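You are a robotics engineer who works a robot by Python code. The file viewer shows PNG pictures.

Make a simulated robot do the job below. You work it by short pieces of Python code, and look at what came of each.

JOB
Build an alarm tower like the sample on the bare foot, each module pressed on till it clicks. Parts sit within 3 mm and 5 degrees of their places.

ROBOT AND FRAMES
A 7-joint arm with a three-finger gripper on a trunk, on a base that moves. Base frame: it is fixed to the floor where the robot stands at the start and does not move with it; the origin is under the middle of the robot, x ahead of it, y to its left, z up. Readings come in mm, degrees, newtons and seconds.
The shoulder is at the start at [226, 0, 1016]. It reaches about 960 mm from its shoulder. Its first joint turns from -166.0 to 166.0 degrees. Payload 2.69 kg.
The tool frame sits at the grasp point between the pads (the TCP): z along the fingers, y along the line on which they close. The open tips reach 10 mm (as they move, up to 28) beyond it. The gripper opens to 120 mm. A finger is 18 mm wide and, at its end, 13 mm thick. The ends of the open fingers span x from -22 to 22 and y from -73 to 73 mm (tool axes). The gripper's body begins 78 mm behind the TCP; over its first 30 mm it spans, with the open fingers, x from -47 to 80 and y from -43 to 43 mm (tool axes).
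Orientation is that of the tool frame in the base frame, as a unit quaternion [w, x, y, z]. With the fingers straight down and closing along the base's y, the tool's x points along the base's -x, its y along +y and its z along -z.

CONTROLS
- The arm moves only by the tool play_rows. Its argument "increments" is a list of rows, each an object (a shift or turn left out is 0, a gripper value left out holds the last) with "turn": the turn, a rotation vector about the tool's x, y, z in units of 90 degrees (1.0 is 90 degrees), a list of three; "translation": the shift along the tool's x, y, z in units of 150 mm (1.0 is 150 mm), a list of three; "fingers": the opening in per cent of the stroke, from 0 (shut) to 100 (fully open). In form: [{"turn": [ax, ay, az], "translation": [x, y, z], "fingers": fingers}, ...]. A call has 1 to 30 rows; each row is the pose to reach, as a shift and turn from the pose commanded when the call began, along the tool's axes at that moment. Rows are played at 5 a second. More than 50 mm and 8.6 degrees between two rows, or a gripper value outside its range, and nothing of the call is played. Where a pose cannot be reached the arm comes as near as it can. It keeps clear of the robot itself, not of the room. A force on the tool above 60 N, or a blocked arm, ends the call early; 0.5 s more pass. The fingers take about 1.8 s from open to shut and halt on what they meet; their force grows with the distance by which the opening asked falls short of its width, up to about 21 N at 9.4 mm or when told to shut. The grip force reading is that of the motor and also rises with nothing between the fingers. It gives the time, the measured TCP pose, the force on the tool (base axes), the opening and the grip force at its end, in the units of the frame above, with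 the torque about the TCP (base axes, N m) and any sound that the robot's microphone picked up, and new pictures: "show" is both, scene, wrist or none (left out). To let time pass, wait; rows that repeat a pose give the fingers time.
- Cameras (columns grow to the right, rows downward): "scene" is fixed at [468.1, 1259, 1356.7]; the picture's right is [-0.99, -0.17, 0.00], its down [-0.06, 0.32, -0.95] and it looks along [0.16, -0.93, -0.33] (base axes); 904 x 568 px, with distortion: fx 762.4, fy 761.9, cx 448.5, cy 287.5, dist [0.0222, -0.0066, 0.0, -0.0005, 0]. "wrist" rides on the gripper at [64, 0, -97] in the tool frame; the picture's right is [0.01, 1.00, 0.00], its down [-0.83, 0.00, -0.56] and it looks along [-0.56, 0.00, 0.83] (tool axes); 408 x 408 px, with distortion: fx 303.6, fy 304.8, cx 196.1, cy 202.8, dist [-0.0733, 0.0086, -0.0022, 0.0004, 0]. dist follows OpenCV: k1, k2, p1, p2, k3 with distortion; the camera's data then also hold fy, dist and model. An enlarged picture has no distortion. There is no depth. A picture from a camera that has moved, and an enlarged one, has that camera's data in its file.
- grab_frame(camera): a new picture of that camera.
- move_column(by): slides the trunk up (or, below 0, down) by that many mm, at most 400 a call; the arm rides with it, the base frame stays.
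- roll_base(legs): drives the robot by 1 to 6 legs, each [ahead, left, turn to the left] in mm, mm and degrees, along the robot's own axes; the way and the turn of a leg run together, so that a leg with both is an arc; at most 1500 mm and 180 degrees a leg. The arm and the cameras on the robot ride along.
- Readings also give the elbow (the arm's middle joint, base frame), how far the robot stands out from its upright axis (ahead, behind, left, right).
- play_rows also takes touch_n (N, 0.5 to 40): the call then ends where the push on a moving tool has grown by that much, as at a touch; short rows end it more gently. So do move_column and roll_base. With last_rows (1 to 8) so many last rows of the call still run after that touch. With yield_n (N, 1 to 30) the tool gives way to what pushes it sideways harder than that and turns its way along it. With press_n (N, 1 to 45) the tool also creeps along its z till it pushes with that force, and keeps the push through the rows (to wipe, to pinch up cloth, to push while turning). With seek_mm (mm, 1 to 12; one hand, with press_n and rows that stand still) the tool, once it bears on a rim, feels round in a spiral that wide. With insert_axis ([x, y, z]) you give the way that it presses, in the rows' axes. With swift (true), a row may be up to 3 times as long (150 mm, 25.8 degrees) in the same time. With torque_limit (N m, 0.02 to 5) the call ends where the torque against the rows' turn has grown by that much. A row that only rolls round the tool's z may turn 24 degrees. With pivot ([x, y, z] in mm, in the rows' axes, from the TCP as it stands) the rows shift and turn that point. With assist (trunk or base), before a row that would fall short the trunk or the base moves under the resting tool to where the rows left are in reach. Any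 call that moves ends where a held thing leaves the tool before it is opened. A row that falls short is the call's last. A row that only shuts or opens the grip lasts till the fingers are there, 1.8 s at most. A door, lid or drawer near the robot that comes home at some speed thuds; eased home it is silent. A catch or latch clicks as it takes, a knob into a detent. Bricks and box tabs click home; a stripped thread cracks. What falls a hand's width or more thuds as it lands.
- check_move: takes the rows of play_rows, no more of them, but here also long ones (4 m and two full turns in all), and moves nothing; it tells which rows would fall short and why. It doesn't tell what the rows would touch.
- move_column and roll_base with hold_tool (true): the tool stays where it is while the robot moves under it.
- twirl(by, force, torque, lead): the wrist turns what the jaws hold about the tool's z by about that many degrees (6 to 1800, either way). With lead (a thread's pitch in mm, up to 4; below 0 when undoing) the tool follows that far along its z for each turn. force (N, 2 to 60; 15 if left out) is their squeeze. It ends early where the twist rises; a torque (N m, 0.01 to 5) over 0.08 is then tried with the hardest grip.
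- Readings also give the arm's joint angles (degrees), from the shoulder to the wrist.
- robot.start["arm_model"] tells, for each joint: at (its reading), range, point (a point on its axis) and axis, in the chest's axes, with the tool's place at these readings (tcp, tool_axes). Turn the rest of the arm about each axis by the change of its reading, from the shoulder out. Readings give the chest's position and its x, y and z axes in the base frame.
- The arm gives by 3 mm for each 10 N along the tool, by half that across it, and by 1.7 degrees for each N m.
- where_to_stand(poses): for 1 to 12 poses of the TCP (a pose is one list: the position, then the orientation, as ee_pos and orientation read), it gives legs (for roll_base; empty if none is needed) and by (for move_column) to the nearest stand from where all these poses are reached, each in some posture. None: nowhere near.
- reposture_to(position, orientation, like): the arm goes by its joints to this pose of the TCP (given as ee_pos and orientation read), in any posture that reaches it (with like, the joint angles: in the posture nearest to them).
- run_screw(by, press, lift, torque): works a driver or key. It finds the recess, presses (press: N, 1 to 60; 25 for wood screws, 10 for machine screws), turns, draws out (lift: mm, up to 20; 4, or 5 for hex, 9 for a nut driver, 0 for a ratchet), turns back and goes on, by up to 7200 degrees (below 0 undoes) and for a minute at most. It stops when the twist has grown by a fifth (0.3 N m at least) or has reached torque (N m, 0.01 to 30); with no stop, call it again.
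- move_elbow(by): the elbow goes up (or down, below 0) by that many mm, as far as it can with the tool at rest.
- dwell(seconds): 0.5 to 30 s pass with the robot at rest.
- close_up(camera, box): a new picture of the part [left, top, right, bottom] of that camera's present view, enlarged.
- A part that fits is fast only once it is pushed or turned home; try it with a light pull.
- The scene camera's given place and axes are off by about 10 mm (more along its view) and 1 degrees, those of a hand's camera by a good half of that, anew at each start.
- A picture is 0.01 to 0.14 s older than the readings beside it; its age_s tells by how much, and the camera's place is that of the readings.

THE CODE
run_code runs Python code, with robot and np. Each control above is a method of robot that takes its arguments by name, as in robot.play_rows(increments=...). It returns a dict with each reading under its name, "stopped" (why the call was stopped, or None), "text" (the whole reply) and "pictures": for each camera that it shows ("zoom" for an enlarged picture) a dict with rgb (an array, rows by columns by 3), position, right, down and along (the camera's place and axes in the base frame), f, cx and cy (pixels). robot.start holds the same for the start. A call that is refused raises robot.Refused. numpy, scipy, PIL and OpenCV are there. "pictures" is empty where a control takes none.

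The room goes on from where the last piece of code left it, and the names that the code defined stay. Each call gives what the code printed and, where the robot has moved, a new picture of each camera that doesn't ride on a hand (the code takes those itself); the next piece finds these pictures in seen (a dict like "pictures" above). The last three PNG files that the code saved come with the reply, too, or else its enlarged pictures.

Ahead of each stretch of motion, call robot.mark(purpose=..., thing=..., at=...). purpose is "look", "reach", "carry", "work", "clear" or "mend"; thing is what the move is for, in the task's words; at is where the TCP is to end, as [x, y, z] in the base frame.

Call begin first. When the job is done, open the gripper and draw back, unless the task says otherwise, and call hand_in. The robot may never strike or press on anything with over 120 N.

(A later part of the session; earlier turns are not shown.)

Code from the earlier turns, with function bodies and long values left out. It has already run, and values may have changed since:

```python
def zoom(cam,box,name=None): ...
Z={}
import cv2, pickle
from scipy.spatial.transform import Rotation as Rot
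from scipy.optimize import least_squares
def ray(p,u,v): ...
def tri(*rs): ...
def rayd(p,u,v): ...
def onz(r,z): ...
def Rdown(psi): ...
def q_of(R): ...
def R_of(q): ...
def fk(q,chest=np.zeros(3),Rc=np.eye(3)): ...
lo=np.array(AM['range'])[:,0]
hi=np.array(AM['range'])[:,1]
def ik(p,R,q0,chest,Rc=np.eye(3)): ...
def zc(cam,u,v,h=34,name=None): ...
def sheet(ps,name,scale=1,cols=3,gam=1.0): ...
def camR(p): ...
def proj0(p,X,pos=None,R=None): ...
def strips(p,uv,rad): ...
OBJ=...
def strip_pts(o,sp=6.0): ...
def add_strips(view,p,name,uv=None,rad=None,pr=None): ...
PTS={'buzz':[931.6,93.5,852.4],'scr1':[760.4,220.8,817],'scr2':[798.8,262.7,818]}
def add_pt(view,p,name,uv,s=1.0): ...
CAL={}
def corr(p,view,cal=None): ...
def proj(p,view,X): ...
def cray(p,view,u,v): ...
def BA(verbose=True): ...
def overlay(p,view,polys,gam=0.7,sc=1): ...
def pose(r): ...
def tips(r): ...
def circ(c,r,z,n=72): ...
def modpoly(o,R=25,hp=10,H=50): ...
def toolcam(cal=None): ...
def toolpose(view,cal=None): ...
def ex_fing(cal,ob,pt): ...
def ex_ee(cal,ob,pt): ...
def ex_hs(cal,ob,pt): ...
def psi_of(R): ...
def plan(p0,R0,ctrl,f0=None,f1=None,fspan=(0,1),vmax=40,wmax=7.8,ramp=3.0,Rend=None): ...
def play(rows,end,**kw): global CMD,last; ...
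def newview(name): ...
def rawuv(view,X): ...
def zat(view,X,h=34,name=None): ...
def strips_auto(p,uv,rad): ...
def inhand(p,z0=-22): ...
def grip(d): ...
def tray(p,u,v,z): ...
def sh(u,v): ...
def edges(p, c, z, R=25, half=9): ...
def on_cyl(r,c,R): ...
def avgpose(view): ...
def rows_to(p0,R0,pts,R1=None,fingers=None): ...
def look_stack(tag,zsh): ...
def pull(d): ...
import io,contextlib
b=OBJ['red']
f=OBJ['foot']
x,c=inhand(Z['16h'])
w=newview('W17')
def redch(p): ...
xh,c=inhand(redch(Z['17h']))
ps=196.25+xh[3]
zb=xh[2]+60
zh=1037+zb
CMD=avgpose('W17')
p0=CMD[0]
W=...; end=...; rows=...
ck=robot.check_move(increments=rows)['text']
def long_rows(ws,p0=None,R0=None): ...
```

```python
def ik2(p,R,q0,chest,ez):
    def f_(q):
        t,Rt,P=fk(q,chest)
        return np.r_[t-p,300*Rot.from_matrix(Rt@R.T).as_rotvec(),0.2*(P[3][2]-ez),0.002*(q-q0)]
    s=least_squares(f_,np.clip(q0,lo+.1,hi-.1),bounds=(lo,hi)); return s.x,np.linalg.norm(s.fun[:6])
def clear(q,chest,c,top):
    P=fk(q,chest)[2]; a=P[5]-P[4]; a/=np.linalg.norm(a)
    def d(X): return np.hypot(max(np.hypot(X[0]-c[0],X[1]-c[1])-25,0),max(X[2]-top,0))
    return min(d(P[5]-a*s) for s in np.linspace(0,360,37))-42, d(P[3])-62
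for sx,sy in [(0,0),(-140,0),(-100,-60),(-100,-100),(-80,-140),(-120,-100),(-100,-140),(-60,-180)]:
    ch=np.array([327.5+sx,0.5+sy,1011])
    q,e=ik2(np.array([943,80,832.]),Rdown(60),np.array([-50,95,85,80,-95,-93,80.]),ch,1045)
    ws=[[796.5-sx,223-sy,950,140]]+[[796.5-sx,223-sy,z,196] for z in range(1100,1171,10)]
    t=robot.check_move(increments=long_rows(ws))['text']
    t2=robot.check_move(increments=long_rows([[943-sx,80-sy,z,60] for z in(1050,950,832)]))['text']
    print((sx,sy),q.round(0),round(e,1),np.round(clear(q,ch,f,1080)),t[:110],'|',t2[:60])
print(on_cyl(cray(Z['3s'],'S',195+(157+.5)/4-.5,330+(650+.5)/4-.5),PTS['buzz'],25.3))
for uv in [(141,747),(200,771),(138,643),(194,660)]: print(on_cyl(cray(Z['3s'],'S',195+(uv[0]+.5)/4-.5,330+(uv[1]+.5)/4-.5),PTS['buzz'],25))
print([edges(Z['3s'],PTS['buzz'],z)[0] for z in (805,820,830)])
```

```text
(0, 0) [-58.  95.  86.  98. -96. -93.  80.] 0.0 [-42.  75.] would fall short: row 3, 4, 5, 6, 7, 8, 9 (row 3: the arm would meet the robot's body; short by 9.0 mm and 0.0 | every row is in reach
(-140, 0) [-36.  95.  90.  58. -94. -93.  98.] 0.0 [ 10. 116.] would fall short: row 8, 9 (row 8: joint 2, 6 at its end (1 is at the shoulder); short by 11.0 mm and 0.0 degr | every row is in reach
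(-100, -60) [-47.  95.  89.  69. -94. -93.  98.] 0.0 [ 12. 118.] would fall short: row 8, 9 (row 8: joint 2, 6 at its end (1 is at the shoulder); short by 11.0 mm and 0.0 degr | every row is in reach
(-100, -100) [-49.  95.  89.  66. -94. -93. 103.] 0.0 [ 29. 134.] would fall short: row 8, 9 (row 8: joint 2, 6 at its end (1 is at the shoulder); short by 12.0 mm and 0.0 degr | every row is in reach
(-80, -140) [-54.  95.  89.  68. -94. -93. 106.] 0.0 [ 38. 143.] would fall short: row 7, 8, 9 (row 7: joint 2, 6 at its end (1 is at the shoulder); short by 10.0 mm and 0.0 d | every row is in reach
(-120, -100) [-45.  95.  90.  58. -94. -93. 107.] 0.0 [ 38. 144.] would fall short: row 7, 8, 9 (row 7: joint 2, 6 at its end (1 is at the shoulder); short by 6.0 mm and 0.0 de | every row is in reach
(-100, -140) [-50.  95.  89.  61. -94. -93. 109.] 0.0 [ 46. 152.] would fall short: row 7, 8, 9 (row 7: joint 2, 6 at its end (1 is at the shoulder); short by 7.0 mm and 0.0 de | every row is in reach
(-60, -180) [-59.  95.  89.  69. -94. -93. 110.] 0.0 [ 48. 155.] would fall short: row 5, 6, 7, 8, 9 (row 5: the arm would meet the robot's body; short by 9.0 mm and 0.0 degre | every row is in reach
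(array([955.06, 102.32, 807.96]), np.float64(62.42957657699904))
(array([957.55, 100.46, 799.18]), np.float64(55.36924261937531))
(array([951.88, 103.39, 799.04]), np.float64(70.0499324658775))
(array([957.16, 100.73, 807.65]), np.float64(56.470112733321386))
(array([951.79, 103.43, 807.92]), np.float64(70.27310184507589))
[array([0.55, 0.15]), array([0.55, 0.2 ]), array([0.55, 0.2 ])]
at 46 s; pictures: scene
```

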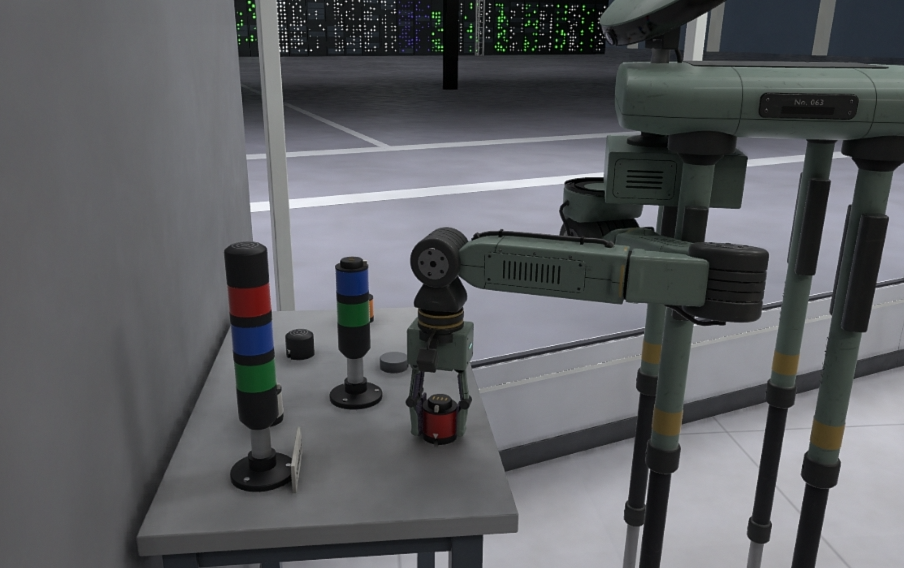

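```python
p0=CMD[0]
rows,W,end=plan(*CMD,[[p0[0],p0[1],940,88],[p0[0]+15,p0[1]-10,1066,115],[f[0]-40,f[1]+24,zh+18,177],[f[0],f[1],zh+13,ps],[f[0],f[1],zh,ps]],vmax=34)
print(np.c_[W,np.hypot(W[:,0]-f[0],W[:,1]-f[1])].round(0)[8:]); ck=robot.check_move(increments=rows)['text'];print(ck); assert 'every row' in ck
robot.mark(purpose='carry',thing='red module',at=[796.5,223,1057])
play(rows,end)
look_stack('18',1020); inhand(redch(Z['18h']))
for z in (975,995,1010,1018,1040,1044,1050,1060,1070): print(z,edges(Z['18s'],f,z)[0])
```

```text
[[ 673.  299. 1042.  120.  145.]
 [ 682.  293. 1054.  127.  134.]
 [ 692.  287. 1064.  135.  123.]
 [ 703.  281. 1072.  142.  110.]
 [ 714.  274. 1078.  149.   97.]
 [ 725.  267. 1082.  157.   83.]
 [ 737.  259. 1085.  164.   69.]
 [ 750.  251. 1087.  171.   55.]
 [ 763.  243. 1088.  179.   39.]
 [ 776.  235. 1088.  186.   23.]
 [ 788.  228. 1085.  192.   10.]
 [ 795.  224. 1079.  195.    1.]
 [ 797.  223. 1074.  196.    0.]]
every row is in reach
t: 50.4
ee_pos: [795.9, 222.5, 1074.4]
orientation: [0.0, -0.14, 0.99, 0.001]
ft_force: [0.1, -0.3, -0.2]
ft_torque: [0.01, -0.01, 0.0]
opening: 49.4
grasp_force: 20.5
joint angles: [-85.8, 112.0, 62.4, 98.6, -117.6, -111.6, -39.7]
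elbow: [481.1, 324.1, 1164.1]
joints allow a turn about the tool's z of: [210.0, 0.0]
trunk travel left (down, up): [-589.0, 24.0]
robot x, y, heading: [201.4, 1.4, 0.2]
stands out: [644.0, 306.0, 397.0, 306.0]
chest position: [326.7, 0.2, 1012.2]
chest axes: [[1.0, 0.001, 0.0], [-0.001, 1.0, -0.0001], [0.0, 0.0001, 1.0]]
W18 cam-derived [ 795.25  223.68 1075.32] 196.22 [-0.    0.06] ee [ 795.9  222.5 1074.4] 196.1 [-0.02  0.11] cmd [ 796.51  223.13 1074.25] 196.0
in hand (plug top x,y,z,yaw) [ -5.51  -0.72 -21.18  14.9 ] res 54.28 [3827.  606.  601.  599.]
975 [0.25 0.4 ]
995 [ 0.4  -0.25]
1010 [ 0.6  -0.35]
1018 [0.25 0.1 ]
1040 [1.3  0.95]
1044 [1.3  0.95]
1050 [1.7 0.7]
1060 [1.5  0.85]
1070 [1.75 0.7 ]
at 50 s; pictures: scene, b.png, a.png
```

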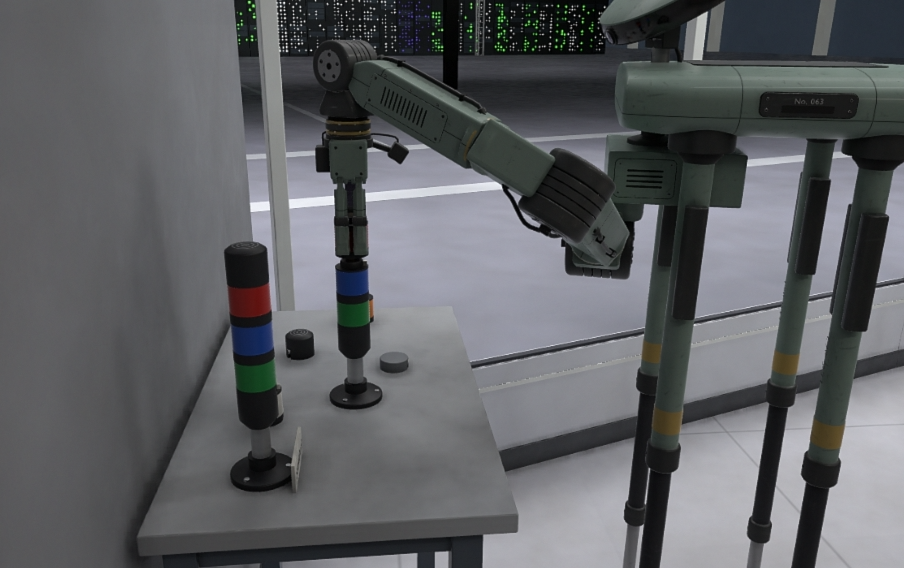

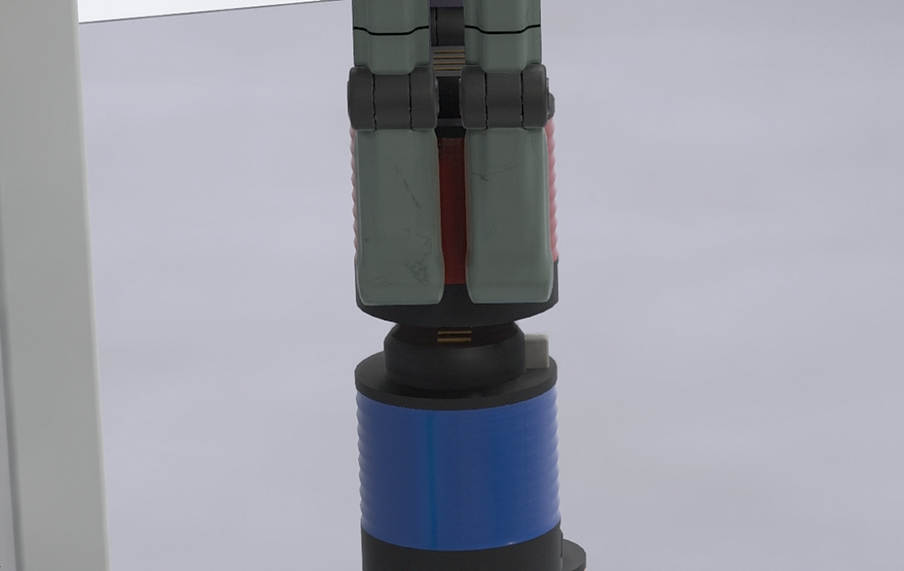

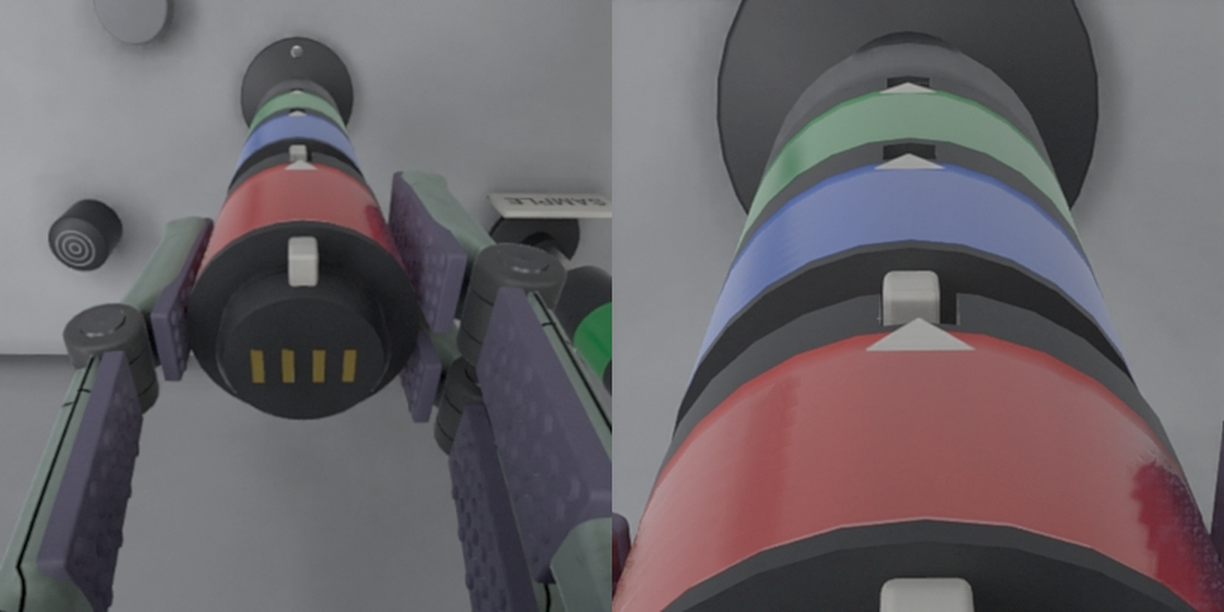

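```python
inhand(Z['18h'])
k=tray(Z['18k'],*sh(911.5,273),55.5)
n=(tray(Z['18k'],*sh(880,294),37.3)+tray(Z['18k'],*sh(957,294),37.3))/2
dx,dy=-0.95,k[1]-n[1]; print(dx,dy); assert abs(dy)<2
CMD=avgpose('W18'); p0,R0=CMD
pa=p0+R0@np.array([dx,dy,0]); print(pa)
rows,end=rows_to(p0,R0,[pa-[0,0,d] for d in(1.5,4,7,10,13,15.5,18,20,22,23.5)])
robot.mark(purpose='work',thing='red module',at=[796.6,222.7,1056.5])
r=play(rows,end,touch_n=28)
look_stack('19',1020); inhand(Z['19h']);
```

```text
in hand (plug top x,y,z,yaw) [ -0.14   0.33 -22.75  -0.35] res 0.22 [629. 629. 621. 615.]
-0.95 -0.522432360406464
[ 796.63  222.85 1074.86]
t: 52.7
ee_pos: [796.4, 222.5, 1056.5]
orientation: [0.004, -0.141, 0.99, 0.002]
ft_force: [1.1, 0.9, 10.2]
ft_torque: [-0.01, -0.08, 0.03]
opening: 49.4
grasp_force: 20.4
joint angles: [-86.1, 110.1, 63.3, 101.0, -116.1, -110.3, -40.5]
elbow: [479.3, 328.5, 1150.9]
joints allow a turn about the tool's z of: [210.0, -10.0]
trunk travel left (down, up): [-589.0, 24.0]
robot x, y, heading: [201.4, 1.4, 0.2]
stands out: [645.0, 306.0, 401.0, 306.0]
chest position: [326.3, 0.1, 1012.3]
chest axes: [[1.0, 0.001, 0.0006], [-0.001, 1.0, 0.0002], [-0.0006, -0.0002, 1.0]]
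heard: snap
W19 cam-derived [ 796.99  221.34 1055.87] 196.24 [0.26 0.26] ee [ 796.4  222.5 1056.5] 196.21 [0.42 0.29] cmd [ 796.63  222.85 1051.36] 196.16
in hand (plug top x,y,z,yaw) [  0.56   0.63 -23.04  -0.82] res 0.1 [644. 644. 640. 626.]
at 53 s; pictures: scene, b.png, a.png
```

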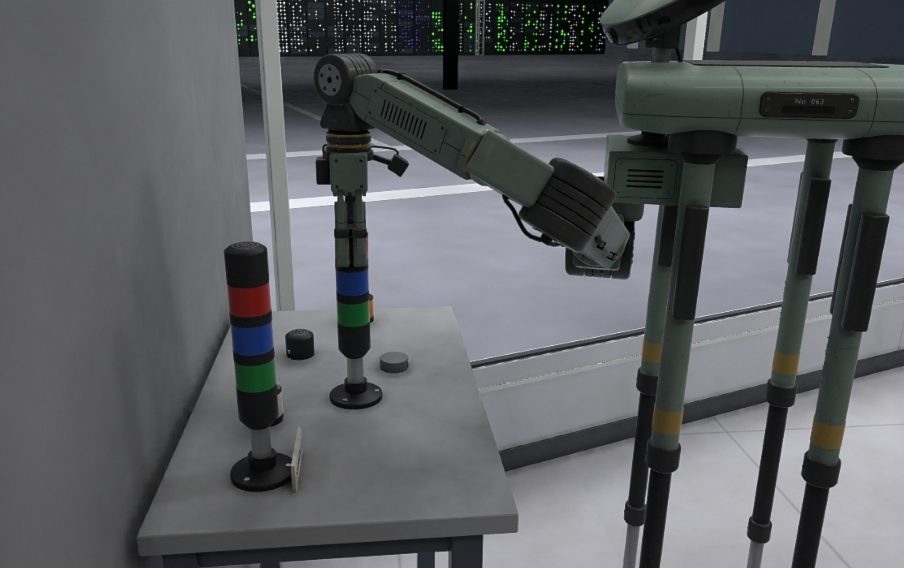

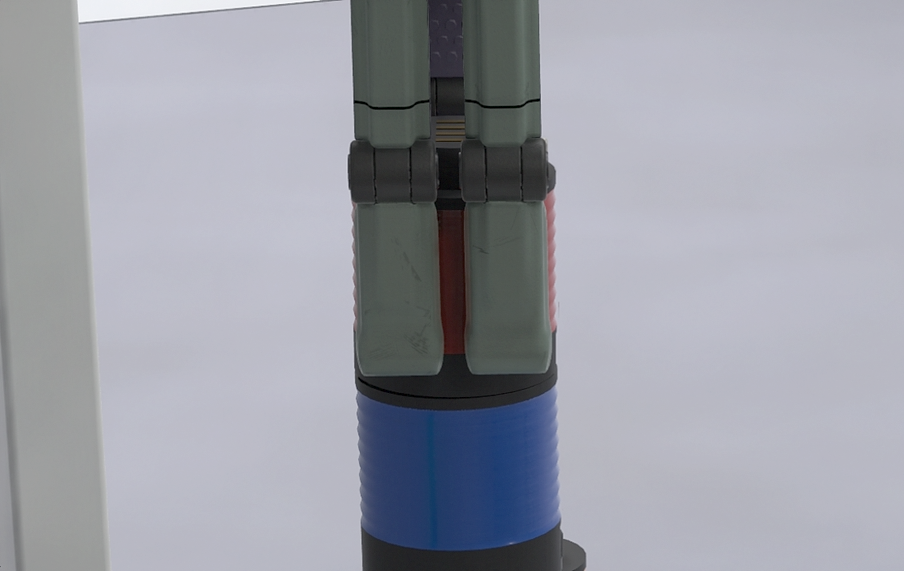

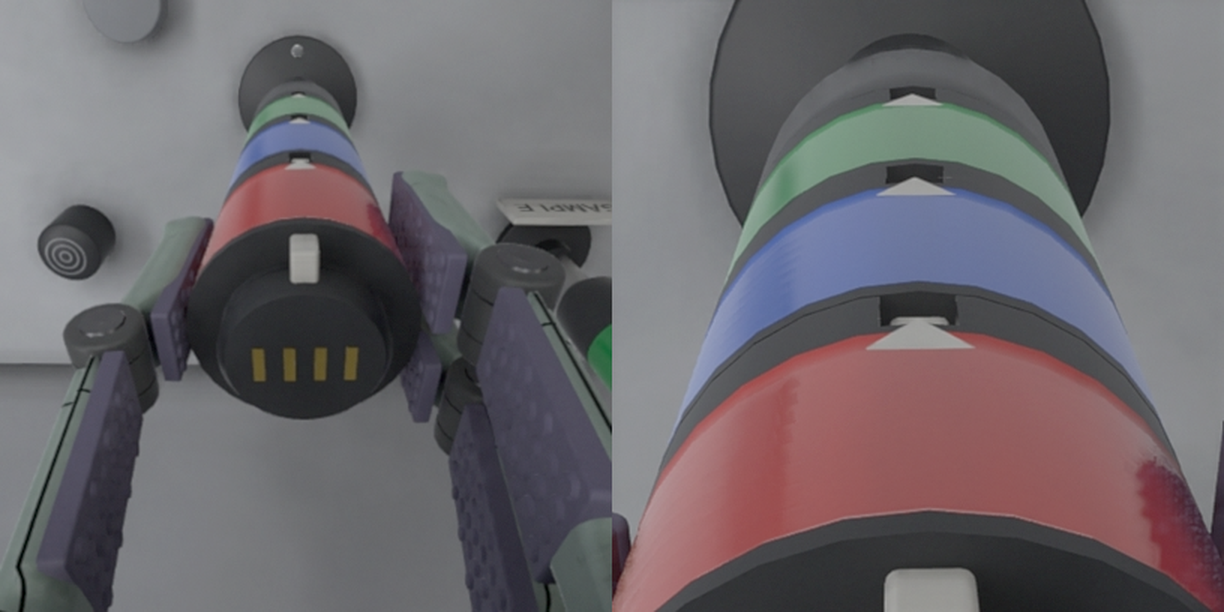

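```python
p0,R0=CMD
rows,end=rows_to(p0,R0,[p0-[0,0,d] for d in(1.5,3,4.2)])
r=play(rows,end)
look_stack('20',1020); inhand(Z['20h']);
sheet([cv2.resize(Z[k]['rgb'][320:450,335:580],None,fx=4,fy=4,interpolation=cv2.INTER_CUBIC) for k in('19s','20s')],'b.png',cols=1,gam=.5)
```

```text
t: 53.7
ee_pos: [796.0, 222.1, 1054.0]
orientation: [0.002, -0.139, 0.99, 0.004]
ft_force: [1.0, 0.7, 13.9]
ft_torque: [0.05, -0.02, -0.04]
opening: 49.4
grasp_force: 20.5
joint angles: [-86.1, 109.8, 63.5, 101.4, -115.8, -110.1, -40.5]
elbow: [479.3, 330.1, 1147.5]
joints allow a turn about the tool's z of: [210.0, -10.0]
trunk travel left (down, up): [-589.0, 24.0]
robot x, y, heading: [201.4, 1.4, 0.2]
stands out: [645.0, 306.0, 402.0, 306.0]
chest position: [326.2, -0.2, 1012.5]
chest axes: [[1.0, 0.001, 0.0008], [-0.001, 1.0, 0.0003], [-0.0008, -0.0003, 1.0]]
W20 cam-derived [ 796.45  223.04 1053.8 ] 196.14 [0.28 0.32] ee [ 796.   222.1 1054. ] 195.98 [0.16 0.49] cmd [ 796.63  222.85 1047.16] 196.16
in hand (plug top x,y,z,yaw) [ -0.55   0.42 -25.38  -0.65] res 0.06 [649. 647. 645. 639.]
at 54 s; pictures: scene, a.png, b.png
```

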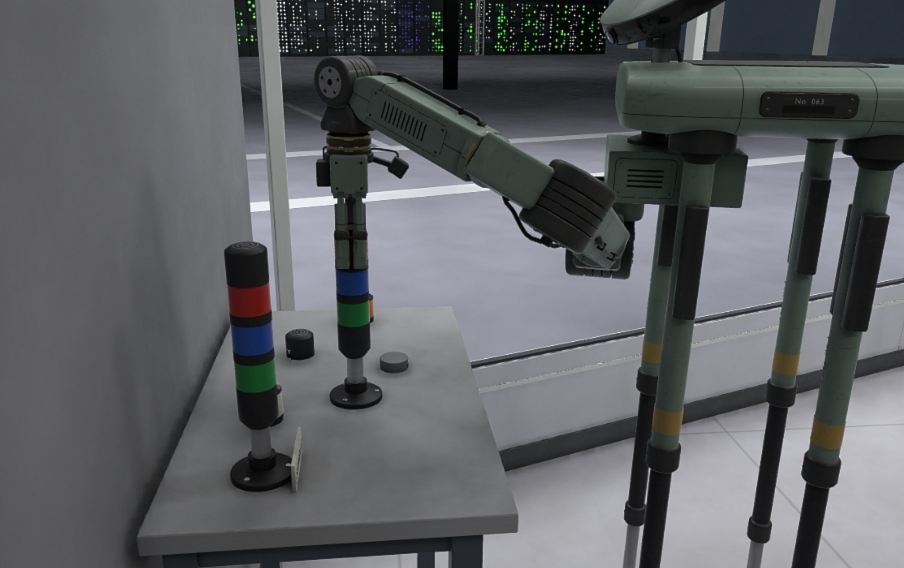

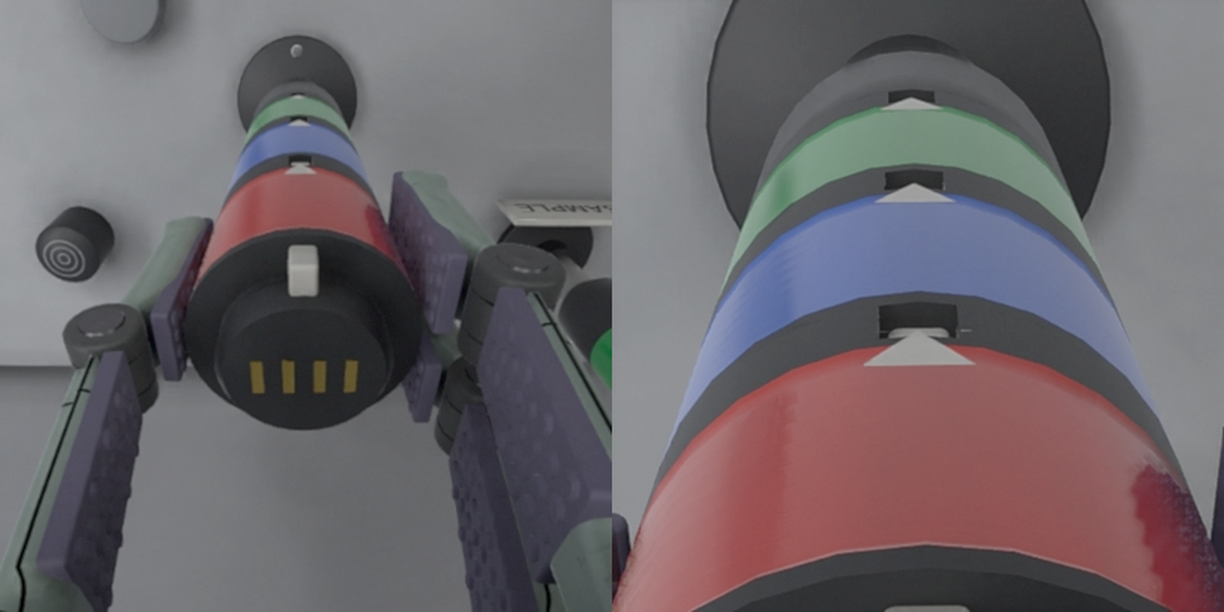

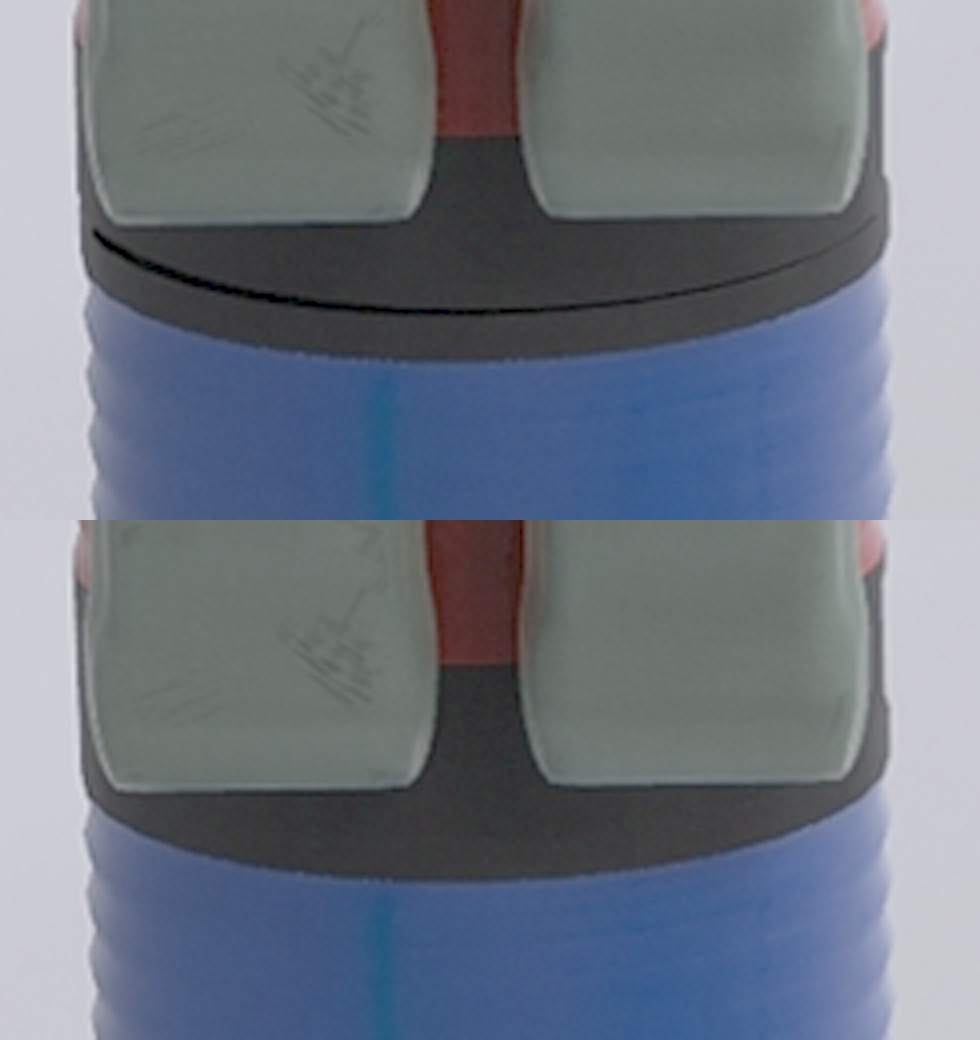

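```python
pull(8.0)
look_stack('21',1020); inhand(Z['21h']);
sheet([cv2.resize(Z[k]['rgb'][320:450,335:580],None,fx=4,fy=4,interpolation=cv2.INTER_CUBIC) for k in('21s',)],'b.png',cols=1,gam=.5)
print(robot.check_move(increments=long_rows([[f[0],f[1],z,196] for z in(1080,1090,1095,1100,1105,1110,1115,1120)]))['text'])
for w_ in ([820,210,1115,190],[830,200,1120,185],[815,223,1112,196]):
    print(w_,robot.check_move(increments=long_rows([[f[0],f[1],1090,196],w_]))['text'])
```

```text
t: 54.9
ee_pos: [796.8, 223.0, 1054.5]
orientation: [0.0, -0.14, 0.99, 0.001]
ft_force: [0.1, 0.2, -1.6]
ft_torque: [0.01, -0.01, 0.01]
opening: 49.4
grasp_force: 20.2
joint angles: [-86.2, 110.4, 63.7, 100.9, -116.4, -110.0, -40.3]
elbow: [480.5, 331.9, 1152.6]
joints allow a turn about the tool's z of: [210.0, -10.0]
trunk travel left (down, up): [-589.0, 24.0]
robot x, y, heading: [201.4, 1.4, 0.2]
stands out: [646.0, 306.0, 401.0, 306.0]
chest position: [327.4, 0.9, 1012.5]
chest axes: [[1.0, 0.001, -0.0001], [-0.001, 1.0, -0.0001], [0.0001, 0.0001, 1.0]]
heard: pop
W21 cam-derived [ 796.88  221.47 1054.37] 196.18 [-0.05  0.08] ee [ 796.8  223.  1054.5] 196.1 [-0.02  0.11] cmd [ 796.63  222.85 1055.16] 196.16
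in hand (plug top x,y,z,yaw) [ -0.53   0.42 -25.6   -0.72] res 0.08 [652. 648. 641. 634.]
would fall short: row 6, 7, 8 (row 6: the arm would meet the robot's body; short by 6.0 mm and 0.0 degrees; another posture of the arm reaches the last pose; with assist the robot looks for a place from which the rows are in reach)
[820, 210, 1115, 190] would fall short: row 2 (row 2: the arm would meet the robot's body; short by 11.0 mm and 2.0 degrees; another posture of the arm reaches the last pose; with assist the robot looks for a place from which the rows are in reach)
[830, 200, 1120, 185] would fall short: row 2 (row 2: the arm would meet the robot's body; short by 14.0 mm and 3.0 degrees; another posture of the arm reaches the last pose; with assist the robot looks for a place from which the rows are in reach)
[815, 223, 1112, 196] would fall short: row 2 (row 2: the arm would meet the robot's body; short by 8.0 mm and 0.0 degrees; another posture of the arm reaches the last pose; with assist the robot looks for a place from which the rows are in reach)
at 55 s; pictures: scene, a.png, b.png
```

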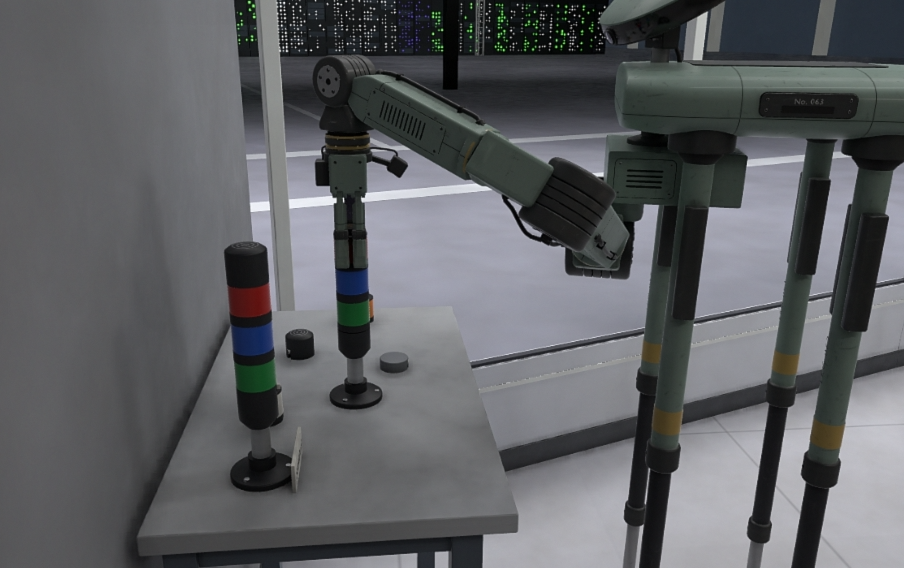

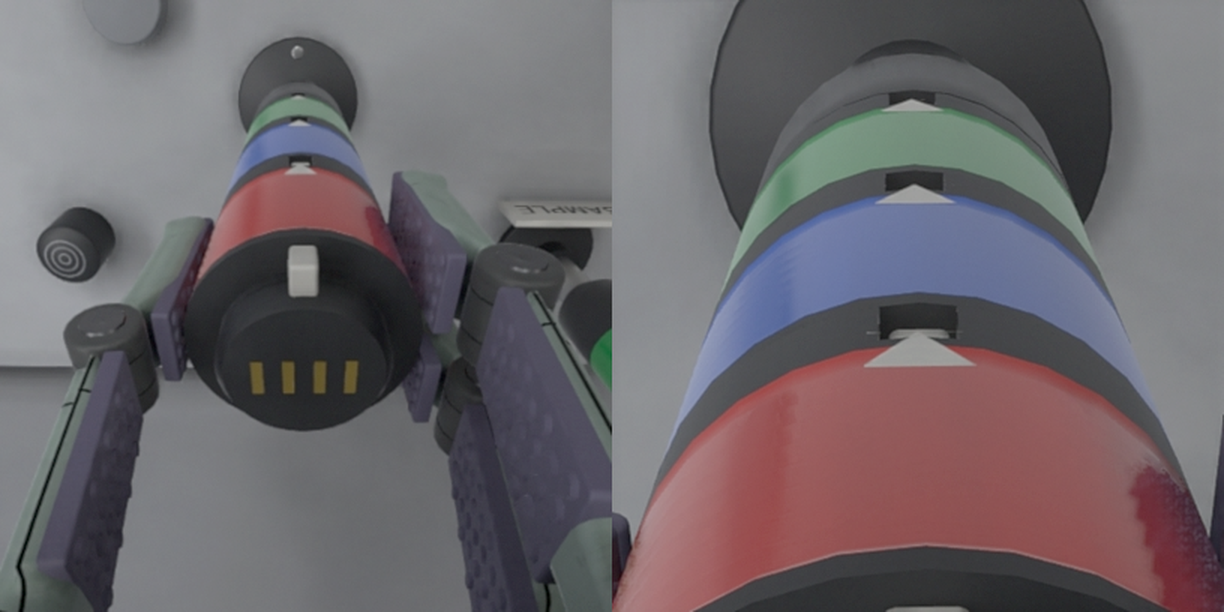

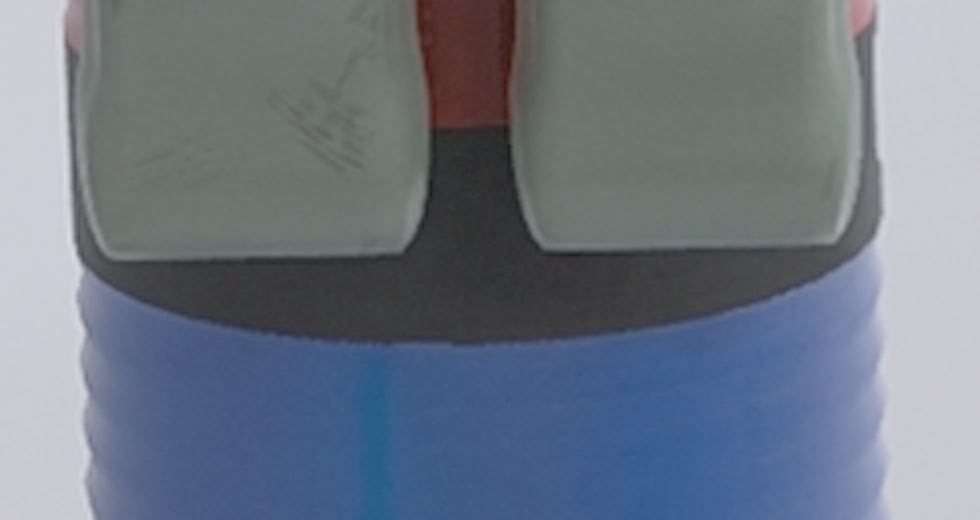

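```python
Z['21f']=zat('S',[f[0],f[1],950],47)
sheet([overlay(Z['21f'],'S',[],.55,1.5)],'a.png')
Z['21k2']=zc('wrist',198,75,34)
sheet([Z['21k2']],'b.png',2,gam=.7)
for z in (900,910,917,924,928,945,960,968,975,1018,1025): print(z,edges(Z['21f'],f,z)[0])
```

```text
900 [0.25 0.05]
910 [0.25 0.05]
917 [0.25 0.  ]
924 [ 0.25 -0.2 ]
928 [0.25 0.05]
945 [ 0.5  -0.15]
960 [ 0.4 -0.2]
968 [0.05 0.1 ]
975 [0.1  0.35]
1018 [-0.1  -0.25]
1025 [-0.15 -0.5 ]
at 55 s; pictures: a.png, b.png
```

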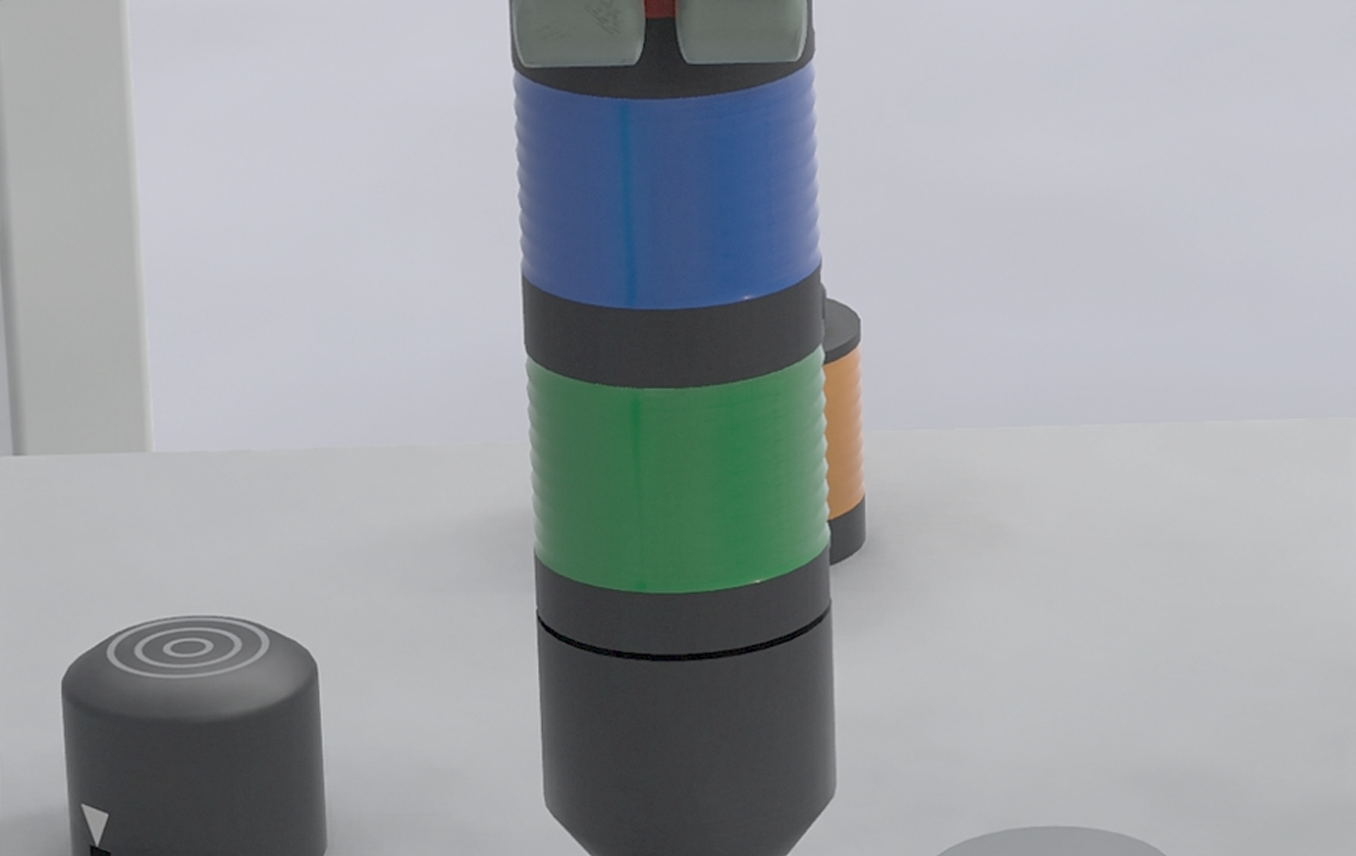

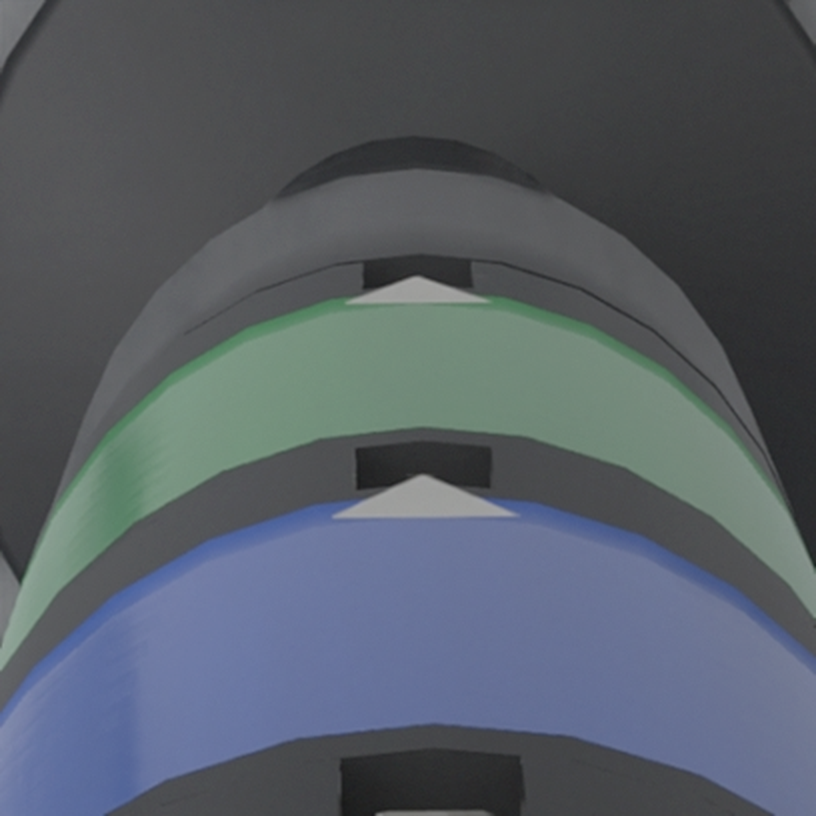

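```python
p0,R0=CMD
rows,end=rows_to(p0,R0,[p0+[0,0,d] for d in(2,6,11,14,15)])
robot.mark(purpose='mend',thing='green module',at=[796.6,222.8,1070])
play(rows,end)
w=newview('W22')
Z['22f']=zat('S',[f[0],f[1],965],47)
sheet([overlay(Z['22f'],'S',[],.55,1.3)],'a.png')
Z['22k2']=zc('wrist',198,75,34)
sheet([Z['22k2']],'b.png',2,gam=.7)
inhand(zc('wrist',200,190,100))
for z in (900,910,917,938,942,960,975,982,990,1020,1032): print(z,edges(Z['22f'],f,z)[0])
```

```text
t: 56.0
ee_pos: [796.8, 221.9, 1069.7]
orientation: [0.0, -0.14, 0.99, 0.001]
ft_force: [0.7, -0.6, -1.6]
ft_torque: [-0.02, 0.02, 0.02]
opening: 49.4
grasp_force: 20.4
joint angles: [-85.7, 111.5, 62.6, 99.0, -117.2, -111.4, -39.9]
elbow: [482.0, 323.5, 1157.2]
joints allow a turn about the tool's z of: [210.0, 0.0]
trunk travel left (down, up): [-589.0, 24.0]
robot x, y, heading: [201.4, 1.4, 0.2]
stands out: [646.0, 306.0, 398.0, 306.0]
chest position: [327.4, 0.8, 1012.5]
chest axes: [[1.0, 0.001, -0.0001], [-0.001, 1.0, 0.0], [0.0001, 0.0, 1.0]]
W22 cam-derived [ 797.01  222.   1069.82] 196.13 [0.01 0.01] ee [ 796.8  221.9 1069.7] 196.1 [-0.02  0.11] cmd [ 796.63  222.85 1070.16] 196.16
in hand (plug top x,y,z,yaw) [ -0.52   0.42 -25.59  -0.75] res 0.11 [653. 644. 637. 635.]
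900 [0.2  0.05]
910 [0.2  0.05]
917 [0.2  0.05]
938 [0.6  0.15]
942 [0.55 0.1 ]
960 [0.85 0.2 ]
975 [ 0.65 -0.35]
982 [0.55 0.15]
990 [0.45 0.05]
1020 [ 0.5 -0.1]
1032 [0.4 0. ]
at 56 s; pictures: scene, a.png, b.png
```

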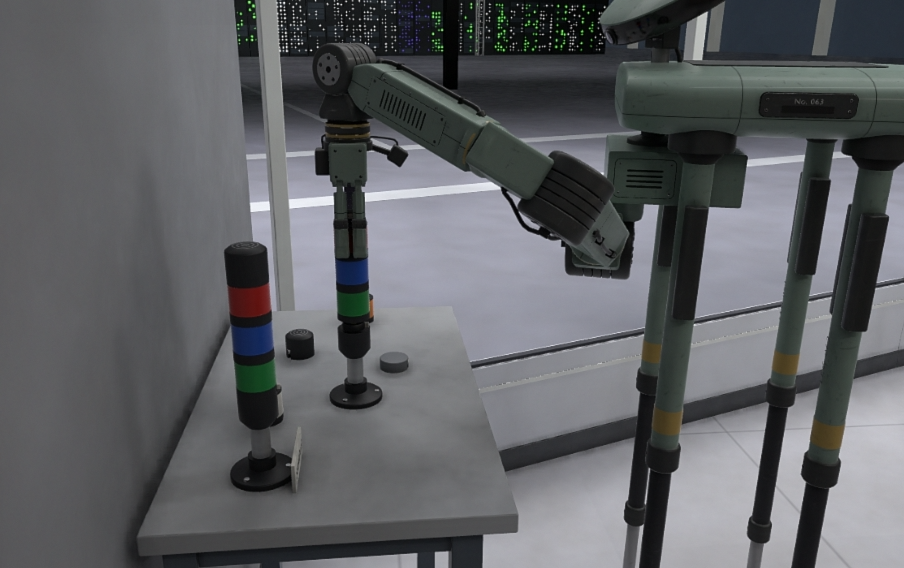

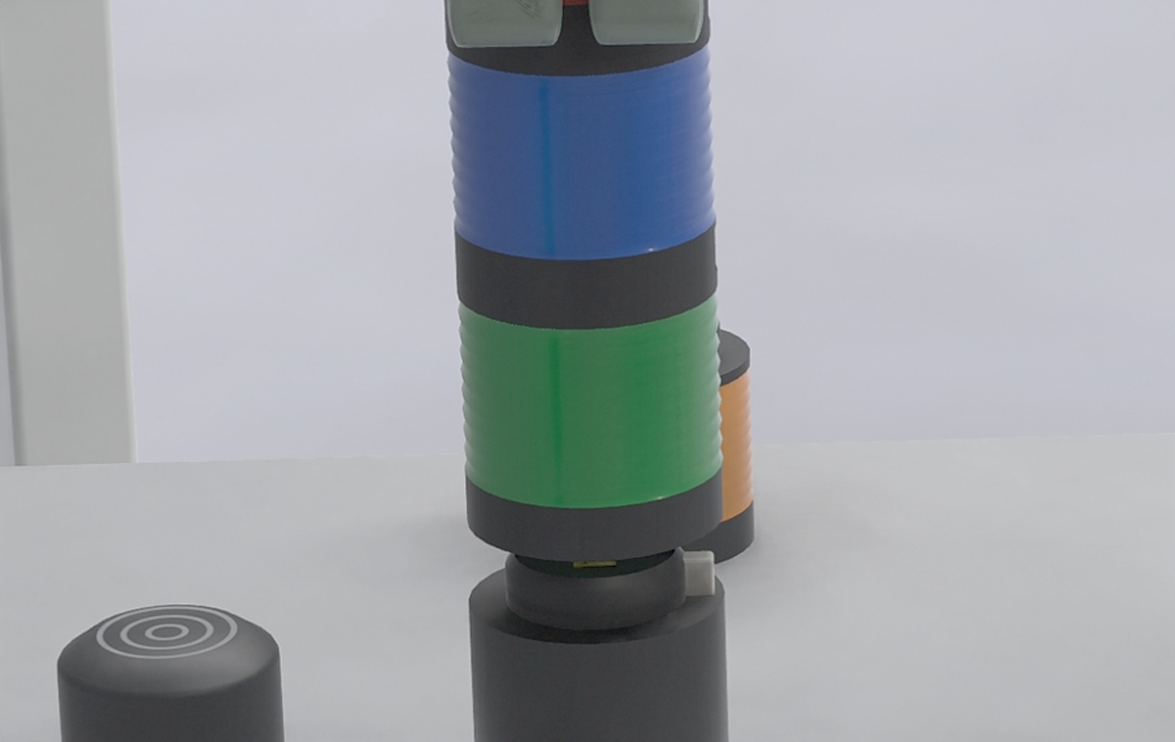

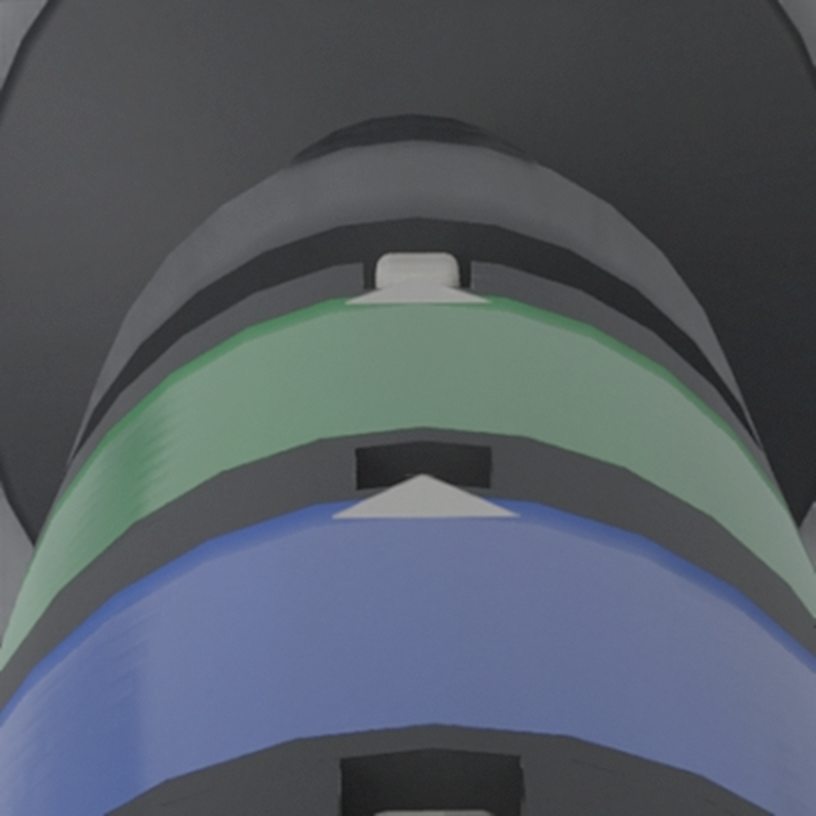

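```python
p0,R0=CMD
rows,end=rows_to(p0,R0,[p0-[0,0,d] for d in(1.5,4,7,10,12.5,15,17,18.7,20)])
robot.mark(purpose='mend',thing='green module',at=[796.6,222.8,1054])
play(rows,end,touch_n=25)
def seams(tag,zc_=965):
    w=newview('W'+tag)
    Z[tag+'f']=zat('S',[f[0],f[1],zc_],47)
    sheet([overlay(Z[tag+'f'],'S',[],.55,1.3)],'a.png')
    Z[tag+'k2']=zc('wrist',198,85,44)
    sheet([Z[tag+'k2']],'b.png',1.5,gam=.7)
    print([(z,edges(Z[tag+'f'],f,z)[0].mean().round(2)) for z in (910,926,968,975,1018,1025)])
seams('23');inhand(zc('wrist',200,190,100));
```

```text
t: 58.1
ee_pos: [796.3, 221.7, 1054.8]
orientation: [0.002, -0.14, 0.99, 0.002]
ft_force: [0.4, 1.1, 7.0]
ft_torque: [0.04, 0.05, 0.0]
opening: 49.4
grasp_force: 20.1
joint angles: [-86.4, 110.3, 63.8, 101.2, -116.3, -109.8, -40.3]
elbow: [480.2, 331.1, 1155.3]
joints allow a turn about the tool's z of: [210.0, -10.0]
trunk travel left (down, up): [-589.0, 24.0]
robot x, y, heading: [201.4, 1.4, 0.2]
stands out: [645.0, 306.0, 401.0, 306.0]
chest position: [326.9, 0.7, 1012.3]
chest axes: [[1.0, 0.001, 0.0006], [-0.001, 1.0, 0.0002], [-0.0006, -0.0002, 1.0]]
heard: snap
W23 cam-derived [ 796.3   222.44 1054.97] 196.23 [0.21 0.14] ee [ 796.3  221.7 1054.8] 196.1 [0.19 0.26] cmd [ 796.63  222.85 1050.16] 196.16
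[(910, np.float64(0.13)), (926, np.float64(0.08)), (968, np.float64(-0.07)), (975, np.float64(0.3)), (1018, np.float64(0.38)), (1025, np.float64(0.28))]
in hand (plug top x,y,z,yaw) [ -0.36   0.45 -25.62  -0.71] res 0.08 [652. 650. 646. 638.]
at 58 s; pictures: scene, a.png, b.png
```

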